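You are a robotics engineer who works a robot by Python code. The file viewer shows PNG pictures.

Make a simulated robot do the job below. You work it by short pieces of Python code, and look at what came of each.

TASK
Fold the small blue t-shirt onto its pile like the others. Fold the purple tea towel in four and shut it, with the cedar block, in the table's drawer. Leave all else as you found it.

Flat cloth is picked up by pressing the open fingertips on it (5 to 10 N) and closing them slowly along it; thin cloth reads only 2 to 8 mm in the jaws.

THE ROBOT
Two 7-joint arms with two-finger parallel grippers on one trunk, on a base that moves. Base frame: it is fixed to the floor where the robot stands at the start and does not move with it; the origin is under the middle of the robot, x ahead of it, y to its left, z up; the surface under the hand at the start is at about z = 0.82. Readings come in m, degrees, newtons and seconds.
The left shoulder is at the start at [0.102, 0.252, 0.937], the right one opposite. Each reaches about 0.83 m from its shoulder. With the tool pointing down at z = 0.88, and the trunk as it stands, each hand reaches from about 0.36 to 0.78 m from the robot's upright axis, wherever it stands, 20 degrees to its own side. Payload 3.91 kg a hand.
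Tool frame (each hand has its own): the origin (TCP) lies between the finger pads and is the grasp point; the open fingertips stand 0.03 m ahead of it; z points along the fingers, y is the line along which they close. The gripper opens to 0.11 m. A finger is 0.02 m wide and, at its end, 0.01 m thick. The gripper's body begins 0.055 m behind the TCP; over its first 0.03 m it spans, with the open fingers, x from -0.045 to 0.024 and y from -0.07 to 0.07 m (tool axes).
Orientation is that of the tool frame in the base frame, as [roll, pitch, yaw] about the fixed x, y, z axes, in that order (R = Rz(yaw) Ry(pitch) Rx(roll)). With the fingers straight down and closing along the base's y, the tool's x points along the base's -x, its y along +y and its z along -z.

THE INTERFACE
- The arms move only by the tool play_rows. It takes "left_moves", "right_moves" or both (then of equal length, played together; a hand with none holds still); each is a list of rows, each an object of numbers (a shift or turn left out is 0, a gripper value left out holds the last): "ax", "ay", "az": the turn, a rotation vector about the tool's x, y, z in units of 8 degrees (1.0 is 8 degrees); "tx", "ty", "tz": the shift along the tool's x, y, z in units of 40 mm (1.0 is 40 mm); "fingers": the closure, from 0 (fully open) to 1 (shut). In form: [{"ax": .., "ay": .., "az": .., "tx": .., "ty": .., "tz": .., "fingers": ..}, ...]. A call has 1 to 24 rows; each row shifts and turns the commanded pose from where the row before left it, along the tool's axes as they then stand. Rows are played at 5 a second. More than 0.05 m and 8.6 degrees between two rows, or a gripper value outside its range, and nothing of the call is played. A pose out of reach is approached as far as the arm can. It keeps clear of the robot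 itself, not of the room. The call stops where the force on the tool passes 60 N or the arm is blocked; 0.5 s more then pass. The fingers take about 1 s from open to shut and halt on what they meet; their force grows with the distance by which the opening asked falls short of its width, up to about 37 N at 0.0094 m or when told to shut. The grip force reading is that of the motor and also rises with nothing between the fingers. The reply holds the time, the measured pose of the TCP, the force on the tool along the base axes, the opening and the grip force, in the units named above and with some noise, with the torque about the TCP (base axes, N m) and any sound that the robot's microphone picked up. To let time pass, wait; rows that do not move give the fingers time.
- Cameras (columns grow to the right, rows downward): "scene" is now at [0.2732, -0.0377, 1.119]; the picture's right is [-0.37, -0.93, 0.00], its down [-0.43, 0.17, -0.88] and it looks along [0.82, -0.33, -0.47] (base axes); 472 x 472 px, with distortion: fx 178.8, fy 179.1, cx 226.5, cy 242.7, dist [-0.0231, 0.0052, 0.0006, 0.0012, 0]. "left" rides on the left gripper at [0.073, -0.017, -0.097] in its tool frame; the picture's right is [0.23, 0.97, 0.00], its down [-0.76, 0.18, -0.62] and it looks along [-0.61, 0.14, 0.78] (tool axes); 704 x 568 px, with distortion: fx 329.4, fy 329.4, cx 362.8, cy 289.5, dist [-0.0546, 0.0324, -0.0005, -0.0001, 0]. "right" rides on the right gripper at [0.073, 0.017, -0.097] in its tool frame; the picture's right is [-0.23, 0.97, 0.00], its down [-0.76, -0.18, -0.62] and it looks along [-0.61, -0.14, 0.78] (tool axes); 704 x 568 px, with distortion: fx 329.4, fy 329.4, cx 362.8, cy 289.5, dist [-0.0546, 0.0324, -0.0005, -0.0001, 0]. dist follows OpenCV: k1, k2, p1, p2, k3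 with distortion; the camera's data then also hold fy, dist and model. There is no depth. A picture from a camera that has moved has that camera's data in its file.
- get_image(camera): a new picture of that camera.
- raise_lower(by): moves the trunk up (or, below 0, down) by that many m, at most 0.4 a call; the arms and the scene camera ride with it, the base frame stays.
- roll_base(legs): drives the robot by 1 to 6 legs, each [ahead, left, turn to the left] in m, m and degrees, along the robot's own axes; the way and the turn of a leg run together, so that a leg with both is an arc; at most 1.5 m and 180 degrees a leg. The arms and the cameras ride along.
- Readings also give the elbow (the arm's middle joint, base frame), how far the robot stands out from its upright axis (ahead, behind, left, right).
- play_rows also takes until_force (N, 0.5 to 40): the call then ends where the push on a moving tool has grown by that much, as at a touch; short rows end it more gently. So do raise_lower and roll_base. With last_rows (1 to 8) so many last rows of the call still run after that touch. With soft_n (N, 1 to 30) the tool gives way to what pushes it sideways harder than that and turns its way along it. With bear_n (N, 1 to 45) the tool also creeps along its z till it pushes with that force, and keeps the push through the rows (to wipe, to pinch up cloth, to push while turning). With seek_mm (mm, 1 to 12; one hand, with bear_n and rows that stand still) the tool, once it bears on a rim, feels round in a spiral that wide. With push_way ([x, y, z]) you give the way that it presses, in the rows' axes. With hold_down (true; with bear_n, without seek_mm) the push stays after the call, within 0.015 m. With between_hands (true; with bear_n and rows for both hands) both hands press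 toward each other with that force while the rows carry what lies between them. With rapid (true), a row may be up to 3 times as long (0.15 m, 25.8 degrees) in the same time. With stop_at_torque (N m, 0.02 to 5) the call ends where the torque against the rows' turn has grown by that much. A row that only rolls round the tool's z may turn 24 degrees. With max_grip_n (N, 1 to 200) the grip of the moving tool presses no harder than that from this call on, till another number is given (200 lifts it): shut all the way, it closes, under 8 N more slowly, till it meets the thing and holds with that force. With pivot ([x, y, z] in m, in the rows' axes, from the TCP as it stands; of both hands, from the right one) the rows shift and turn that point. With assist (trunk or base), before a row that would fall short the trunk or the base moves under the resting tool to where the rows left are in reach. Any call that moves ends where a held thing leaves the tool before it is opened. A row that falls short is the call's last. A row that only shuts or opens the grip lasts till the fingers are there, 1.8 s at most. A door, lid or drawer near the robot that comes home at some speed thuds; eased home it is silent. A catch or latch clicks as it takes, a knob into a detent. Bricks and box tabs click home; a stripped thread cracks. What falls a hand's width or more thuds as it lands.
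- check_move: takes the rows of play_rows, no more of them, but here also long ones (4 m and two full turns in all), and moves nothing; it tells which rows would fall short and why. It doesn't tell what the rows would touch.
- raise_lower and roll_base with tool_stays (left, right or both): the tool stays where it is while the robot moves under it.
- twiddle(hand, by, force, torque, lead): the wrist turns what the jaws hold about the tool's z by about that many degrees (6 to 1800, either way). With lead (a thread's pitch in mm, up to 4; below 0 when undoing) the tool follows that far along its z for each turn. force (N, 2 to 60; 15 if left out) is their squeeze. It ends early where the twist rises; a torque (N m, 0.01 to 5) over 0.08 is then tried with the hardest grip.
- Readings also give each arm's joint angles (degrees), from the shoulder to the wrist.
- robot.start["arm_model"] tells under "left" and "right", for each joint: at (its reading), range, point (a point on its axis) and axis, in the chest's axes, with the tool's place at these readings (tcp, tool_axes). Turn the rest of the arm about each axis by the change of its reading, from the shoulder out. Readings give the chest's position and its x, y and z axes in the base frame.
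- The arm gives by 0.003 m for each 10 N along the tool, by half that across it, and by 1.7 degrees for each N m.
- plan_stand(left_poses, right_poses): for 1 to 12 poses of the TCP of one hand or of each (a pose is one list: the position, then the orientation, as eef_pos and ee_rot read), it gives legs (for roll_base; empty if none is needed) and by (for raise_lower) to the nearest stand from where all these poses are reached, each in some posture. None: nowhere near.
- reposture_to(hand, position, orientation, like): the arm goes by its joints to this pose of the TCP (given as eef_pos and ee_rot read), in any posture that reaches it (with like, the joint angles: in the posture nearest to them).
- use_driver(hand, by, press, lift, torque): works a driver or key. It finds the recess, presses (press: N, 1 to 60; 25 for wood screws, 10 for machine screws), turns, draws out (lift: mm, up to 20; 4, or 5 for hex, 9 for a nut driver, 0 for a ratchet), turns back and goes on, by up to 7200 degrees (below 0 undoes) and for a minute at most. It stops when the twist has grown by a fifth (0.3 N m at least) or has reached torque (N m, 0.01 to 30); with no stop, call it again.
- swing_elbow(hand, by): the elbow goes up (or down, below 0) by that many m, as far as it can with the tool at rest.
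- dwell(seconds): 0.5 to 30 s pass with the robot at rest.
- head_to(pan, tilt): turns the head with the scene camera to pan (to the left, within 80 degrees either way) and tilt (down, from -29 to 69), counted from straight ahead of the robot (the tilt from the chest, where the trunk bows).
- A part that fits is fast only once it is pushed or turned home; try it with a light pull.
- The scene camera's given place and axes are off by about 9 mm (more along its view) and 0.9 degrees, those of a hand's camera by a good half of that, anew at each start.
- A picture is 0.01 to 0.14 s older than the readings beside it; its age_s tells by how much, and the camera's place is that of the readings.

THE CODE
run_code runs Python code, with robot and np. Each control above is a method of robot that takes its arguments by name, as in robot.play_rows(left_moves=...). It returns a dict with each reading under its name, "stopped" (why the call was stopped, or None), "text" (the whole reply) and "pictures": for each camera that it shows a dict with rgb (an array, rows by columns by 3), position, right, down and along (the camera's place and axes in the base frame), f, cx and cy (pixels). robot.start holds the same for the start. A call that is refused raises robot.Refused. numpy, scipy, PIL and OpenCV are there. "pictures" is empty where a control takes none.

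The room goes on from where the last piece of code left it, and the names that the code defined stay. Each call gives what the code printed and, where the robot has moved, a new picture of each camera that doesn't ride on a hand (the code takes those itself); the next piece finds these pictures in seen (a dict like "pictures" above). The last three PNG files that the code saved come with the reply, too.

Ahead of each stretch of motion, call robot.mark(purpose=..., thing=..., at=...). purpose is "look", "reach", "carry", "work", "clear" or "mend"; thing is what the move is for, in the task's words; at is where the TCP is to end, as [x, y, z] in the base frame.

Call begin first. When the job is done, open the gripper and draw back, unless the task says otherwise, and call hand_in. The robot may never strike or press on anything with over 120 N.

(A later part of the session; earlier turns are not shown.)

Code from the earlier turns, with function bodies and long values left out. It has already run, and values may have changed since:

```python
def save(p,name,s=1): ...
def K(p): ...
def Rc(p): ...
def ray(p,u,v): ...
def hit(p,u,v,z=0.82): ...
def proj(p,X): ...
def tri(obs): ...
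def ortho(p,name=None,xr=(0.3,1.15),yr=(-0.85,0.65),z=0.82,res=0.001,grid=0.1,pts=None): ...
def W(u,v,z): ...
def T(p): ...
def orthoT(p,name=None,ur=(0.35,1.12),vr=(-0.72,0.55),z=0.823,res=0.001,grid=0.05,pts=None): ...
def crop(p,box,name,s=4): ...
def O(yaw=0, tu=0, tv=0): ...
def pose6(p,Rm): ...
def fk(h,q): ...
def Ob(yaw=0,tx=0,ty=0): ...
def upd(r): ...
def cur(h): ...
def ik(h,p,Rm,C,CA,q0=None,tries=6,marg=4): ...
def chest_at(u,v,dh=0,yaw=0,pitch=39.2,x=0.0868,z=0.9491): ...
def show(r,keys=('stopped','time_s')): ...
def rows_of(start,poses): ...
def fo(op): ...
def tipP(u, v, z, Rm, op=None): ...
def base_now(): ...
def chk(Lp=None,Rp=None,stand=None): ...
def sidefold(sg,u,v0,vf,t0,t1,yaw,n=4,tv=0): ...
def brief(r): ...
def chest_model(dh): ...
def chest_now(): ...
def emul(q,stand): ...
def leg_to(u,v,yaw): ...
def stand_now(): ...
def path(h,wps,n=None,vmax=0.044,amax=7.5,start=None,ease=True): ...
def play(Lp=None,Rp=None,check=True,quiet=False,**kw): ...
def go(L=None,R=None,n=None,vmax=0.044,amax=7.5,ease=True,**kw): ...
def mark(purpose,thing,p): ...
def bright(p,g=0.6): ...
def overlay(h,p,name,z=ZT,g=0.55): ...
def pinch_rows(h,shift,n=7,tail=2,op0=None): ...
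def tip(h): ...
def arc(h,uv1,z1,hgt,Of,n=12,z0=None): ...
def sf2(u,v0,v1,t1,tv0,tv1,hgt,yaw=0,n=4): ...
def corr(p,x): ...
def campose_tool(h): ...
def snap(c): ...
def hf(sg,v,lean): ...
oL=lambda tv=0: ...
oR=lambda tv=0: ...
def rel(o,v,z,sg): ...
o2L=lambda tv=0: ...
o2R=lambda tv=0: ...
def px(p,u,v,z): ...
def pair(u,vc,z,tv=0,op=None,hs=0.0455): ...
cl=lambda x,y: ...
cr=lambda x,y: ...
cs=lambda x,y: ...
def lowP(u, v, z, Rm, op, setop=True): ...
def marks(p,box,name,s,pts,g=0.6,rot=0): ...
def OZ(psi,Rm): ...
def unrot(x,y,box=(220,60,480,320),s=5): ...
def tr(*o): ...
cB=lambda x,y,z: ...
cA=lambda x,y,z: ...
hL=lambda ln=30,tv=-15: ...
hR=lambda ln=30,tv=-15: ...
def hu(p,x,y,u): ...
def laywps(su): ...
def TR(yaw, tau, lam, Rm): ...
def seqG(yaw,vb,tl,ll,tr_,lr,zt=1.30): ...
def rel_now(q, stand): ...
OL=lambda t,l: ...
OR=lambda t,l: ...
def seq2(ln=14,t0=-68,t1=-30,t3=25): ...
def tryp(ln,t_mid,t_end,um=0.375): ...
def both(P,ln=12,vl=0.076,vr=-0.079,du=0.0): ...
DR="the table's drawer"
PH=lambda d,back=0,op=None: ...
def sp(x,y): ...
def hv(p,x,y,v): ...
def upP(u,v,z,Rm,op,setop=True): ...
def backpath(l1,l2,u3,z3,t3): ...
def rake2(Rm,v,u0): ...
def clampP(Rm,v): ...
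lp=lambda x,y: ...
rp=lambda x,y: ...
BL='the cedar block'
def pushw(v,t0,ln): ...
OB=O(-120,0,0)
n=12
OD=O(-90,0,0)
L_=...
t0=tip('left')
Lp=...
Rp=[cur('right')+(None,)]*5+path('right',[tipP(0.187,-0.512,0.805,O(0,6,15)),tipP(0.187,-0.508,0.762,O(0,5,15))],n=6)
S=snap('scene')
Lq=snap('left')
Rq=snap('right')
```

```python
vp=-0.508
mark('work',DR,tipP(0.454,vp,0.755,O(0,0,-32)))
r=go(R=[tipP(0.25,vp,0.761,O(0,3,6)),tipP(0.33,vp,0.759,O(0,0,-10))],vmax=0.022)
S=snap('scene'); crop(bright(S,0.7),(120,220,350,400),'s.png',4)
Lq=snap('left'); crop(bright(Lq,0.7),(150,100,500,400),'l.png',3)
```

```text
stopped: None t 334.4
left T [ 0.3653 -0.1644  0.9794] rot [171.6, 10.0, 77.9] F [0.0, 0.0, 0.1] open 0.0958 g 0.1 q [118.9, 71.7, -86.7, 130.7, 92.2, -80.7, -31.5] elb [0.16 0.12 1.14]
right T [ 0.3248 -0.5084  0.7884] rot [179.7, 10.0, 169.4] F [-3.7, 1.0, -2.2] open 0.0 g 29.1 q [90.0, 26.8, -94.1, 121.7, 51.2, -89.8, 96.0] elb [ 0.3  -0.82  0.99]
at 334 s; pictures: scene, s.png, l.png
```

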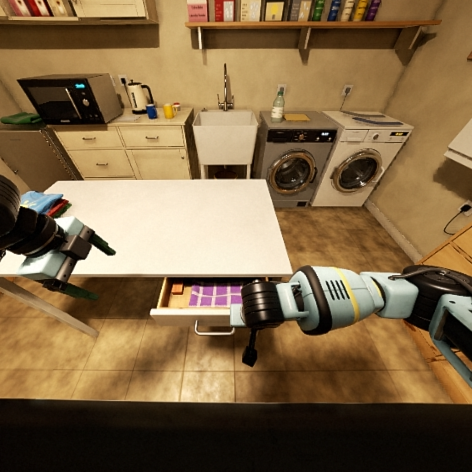

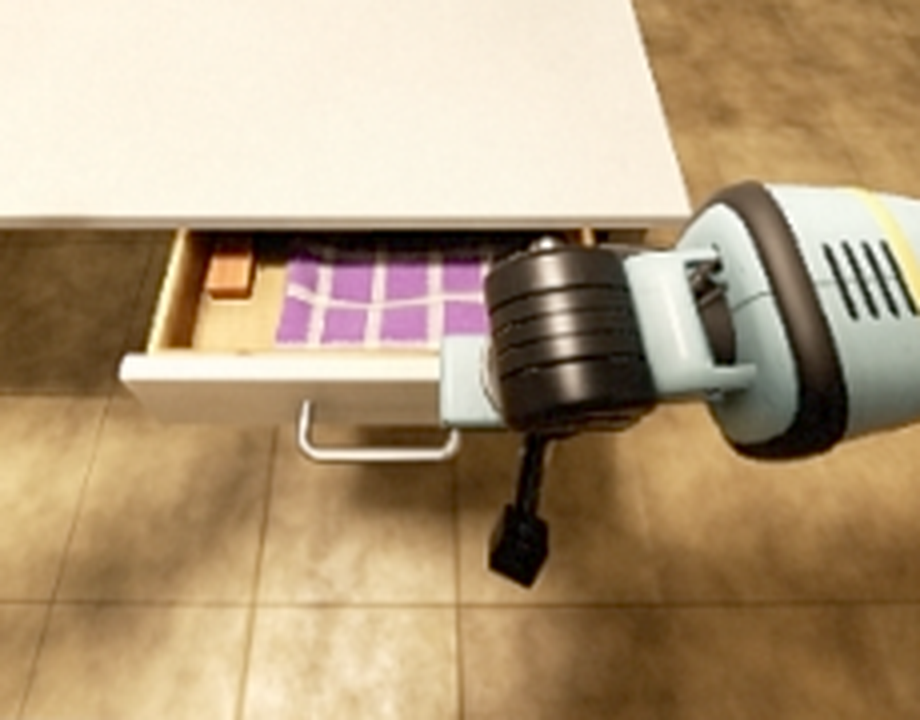

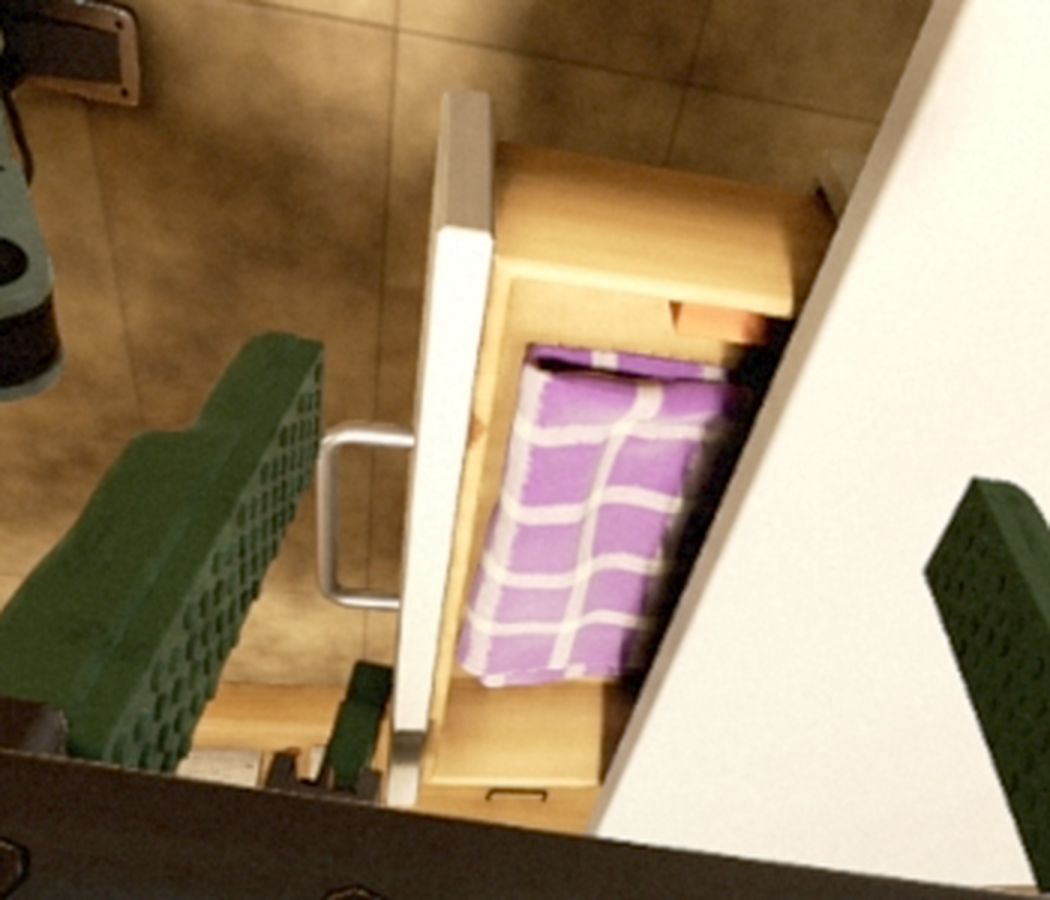

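```python
Rf=O(0,0,-32)
mark('work',DR,tipP(0.454,vp,0.755,Rf))
go(R=[tipP(0.385,vp,0.757,O(0,0,-24)),tipP(0.432,vp,0.755,Rf)],vmax=0.022,quiet=True)
r=play(Rp=path('right',[tipP(0.468,vp,0.755,Rf)],n=9,ease=False),until_force=7); print(tip('right')); print([l for l in r['text'].split('\n') if 'sound' in l or 'heard' in l])
S=snap('scene'); crop(bright(S,0.7),(120,240,350,360),'s.png',5)
Lq=snap('left'); crop(bright(Lq,0.7),(200,100,550,400),'l.png',3)
Rq=snap('right'); save(bright(Rq,0.7),'r.png',1.2)
```

```text
stopped: stopped in row 9 (right hand): the force on the tool changed by as much as was asked; the commanded pose now lies on the row's line, as far along as the tool got t 338.2
left T [ 0.365  -0.1647  0.9791] rot [171.6, 10.0, 77.9] F [0.3, 0.1, -0.2] open 0.0958 g 0.0 q [119.0, 71.7, -86.7, 130.8, 92.2, -80.8, -31.5] elb [0.16 0.12 1.14]
right T [ 0.4396 -0.5081  0.7809] rot [-179.9, 31.5, 169.5] F [-5.3, 0.3, -1.5] open 0.0 g 28.9 q [92.8, 25.1, -98.1, 110.0, 31.1, -81.7, 93.4] elb [ 0.31 -0.81  1.  ]
heard thud
[ 0.45531625 -0.50816308  0.75532083]
['heard: thud']
at 338 s; pictures: scene, s.png, l.png, r.png
```

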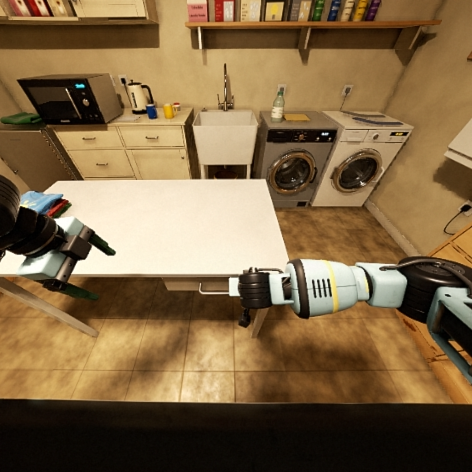

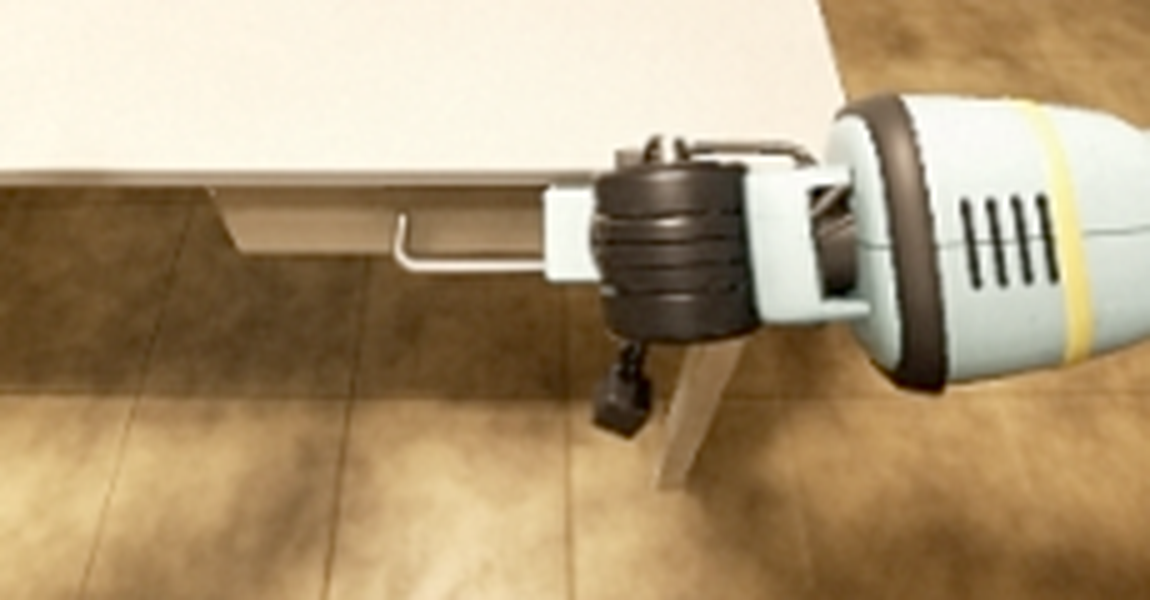

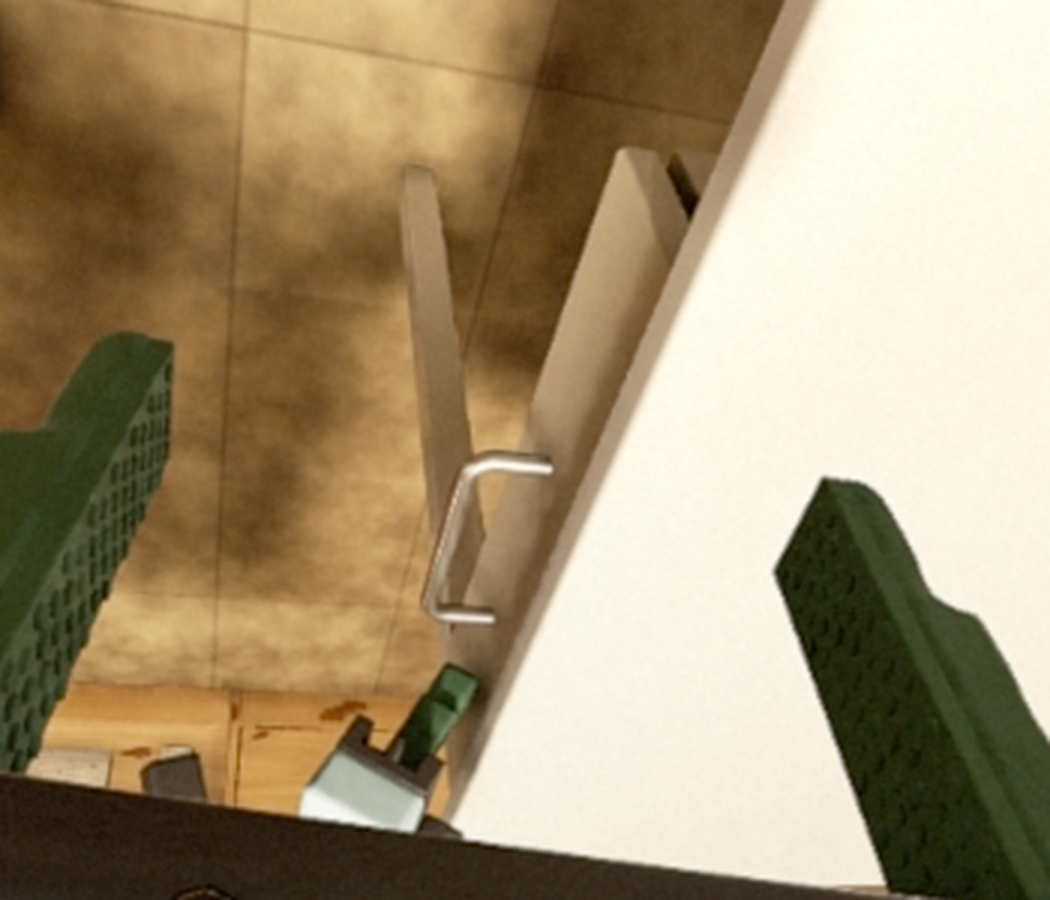

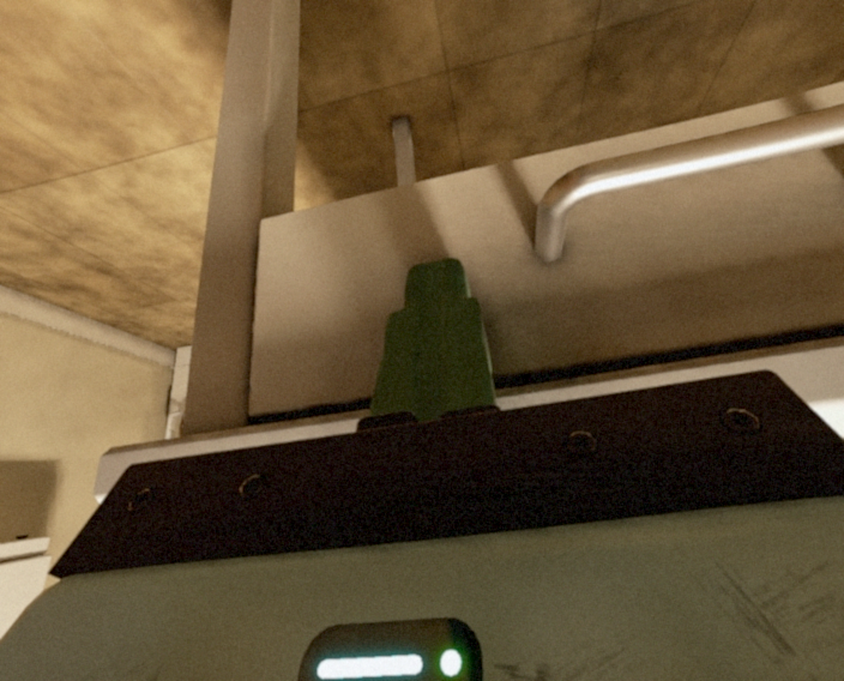

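```python
R_=[tipP(0.41,-0.515,0.77,O(0,2,-28)),tipP(0.33,-0.60,0.90,O(15,8,-8),0.10)]
mark('clear',DR,R_[-1])
go(R=R_)
S=snap('scene'); save(S,'s.png',2); crop(bright(S,0.7),(0,170,120,260),'p.png',8)
Lq=snap('left')
print('handle L base now',tr((Lq,200+552/3-0.33,100+465/3-0.33),(S,120+402/5-0.4,240+215/5-0.4)))
Rq=snap('right'); save(bright(Rq,0.7),'r.png',1)
```

```text
stopped: None t 340.0
left T [ 0.3654 -0.1646  0.9786] rot [171.7, 10.0, 77.9] F [0.1, -0.1, -0.2] open 0.0958 g 0.0 q [118.9, 71.7, -86.7, 130.7, 92.2, -80.7, -31.5] elb [0.16 0.12 1.14]
right T [ 0.3254 -0.6052  0.9279] rot [174.4, 10.4, -174.9] F [-0.5, 0.8, -1.2] open 0.1004 g 0.0 q [107.3, 51.7, -84.6, 138.6, 76.6, -84.2, 70.4] elb [ 0.25 -0.94  1.1 ]
handle L base now (array([ 0.462, -0.352,  0.758]), [0.0032, 0.0032])
at 340 s; pictures: scene, s.png, p.png, r.png
```

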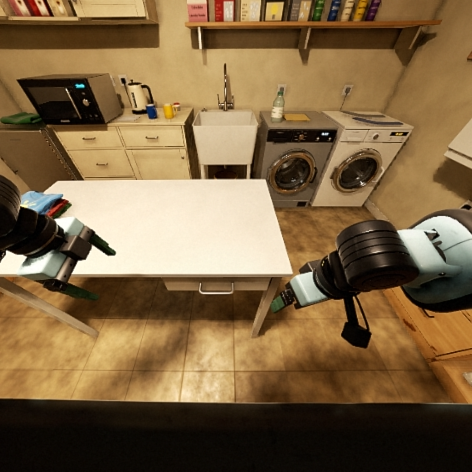

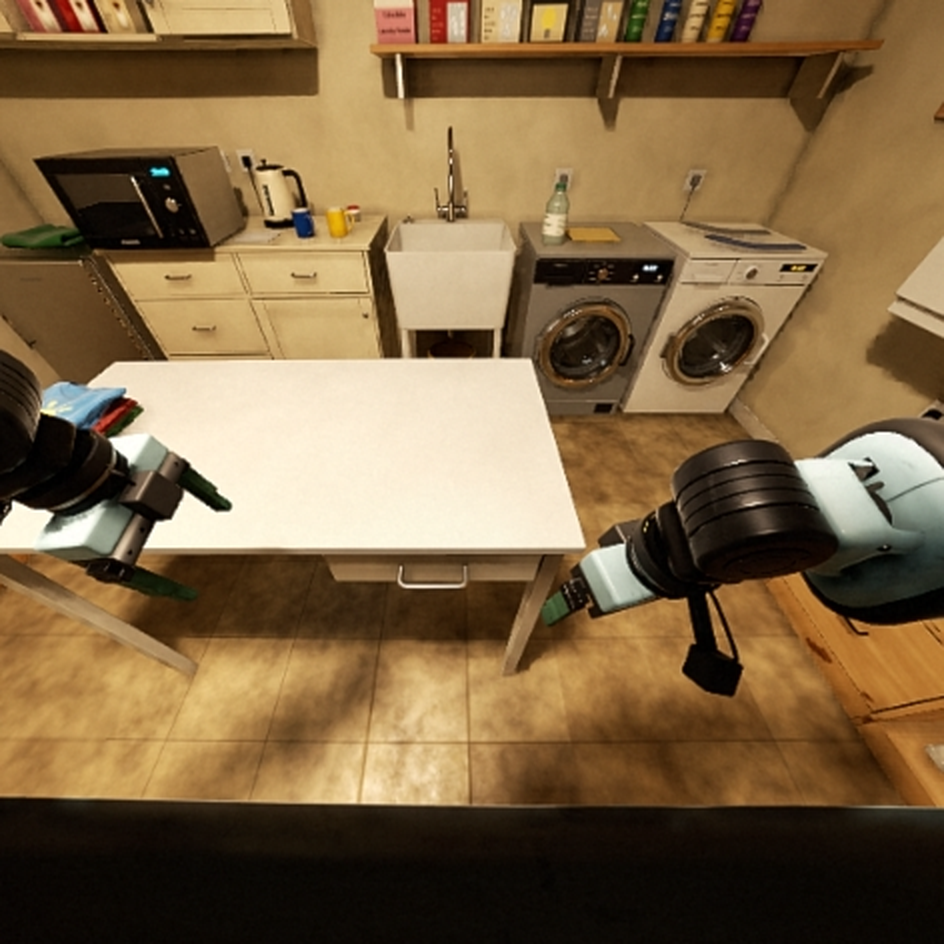

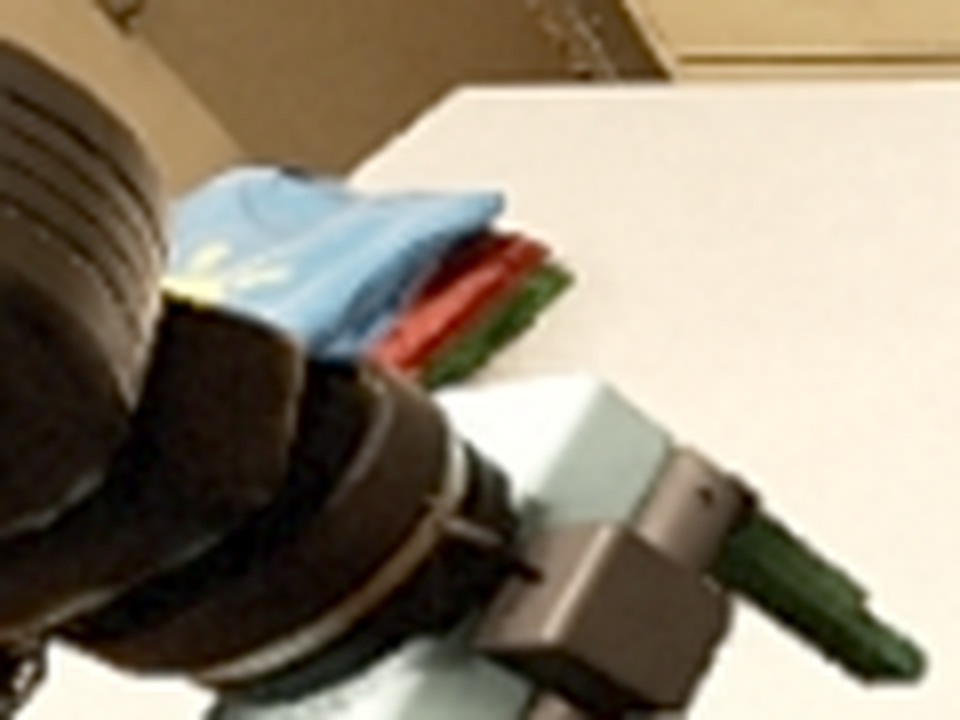

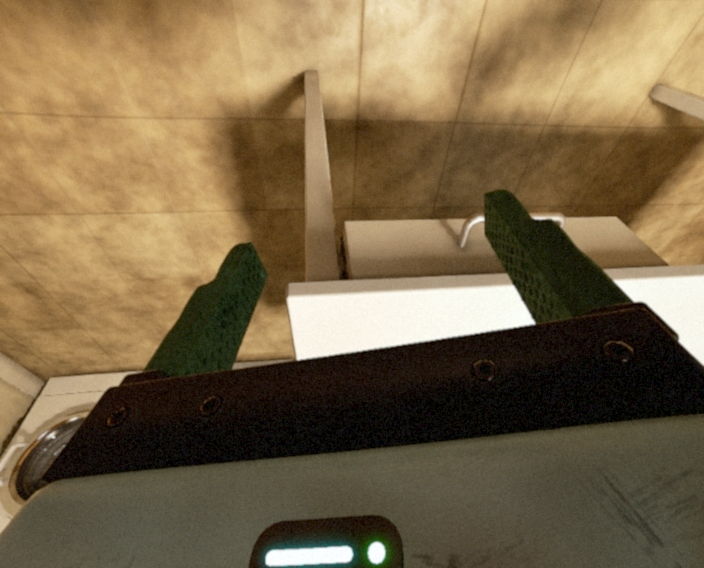

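Request:
hand_in()

```text
Handed in.
```

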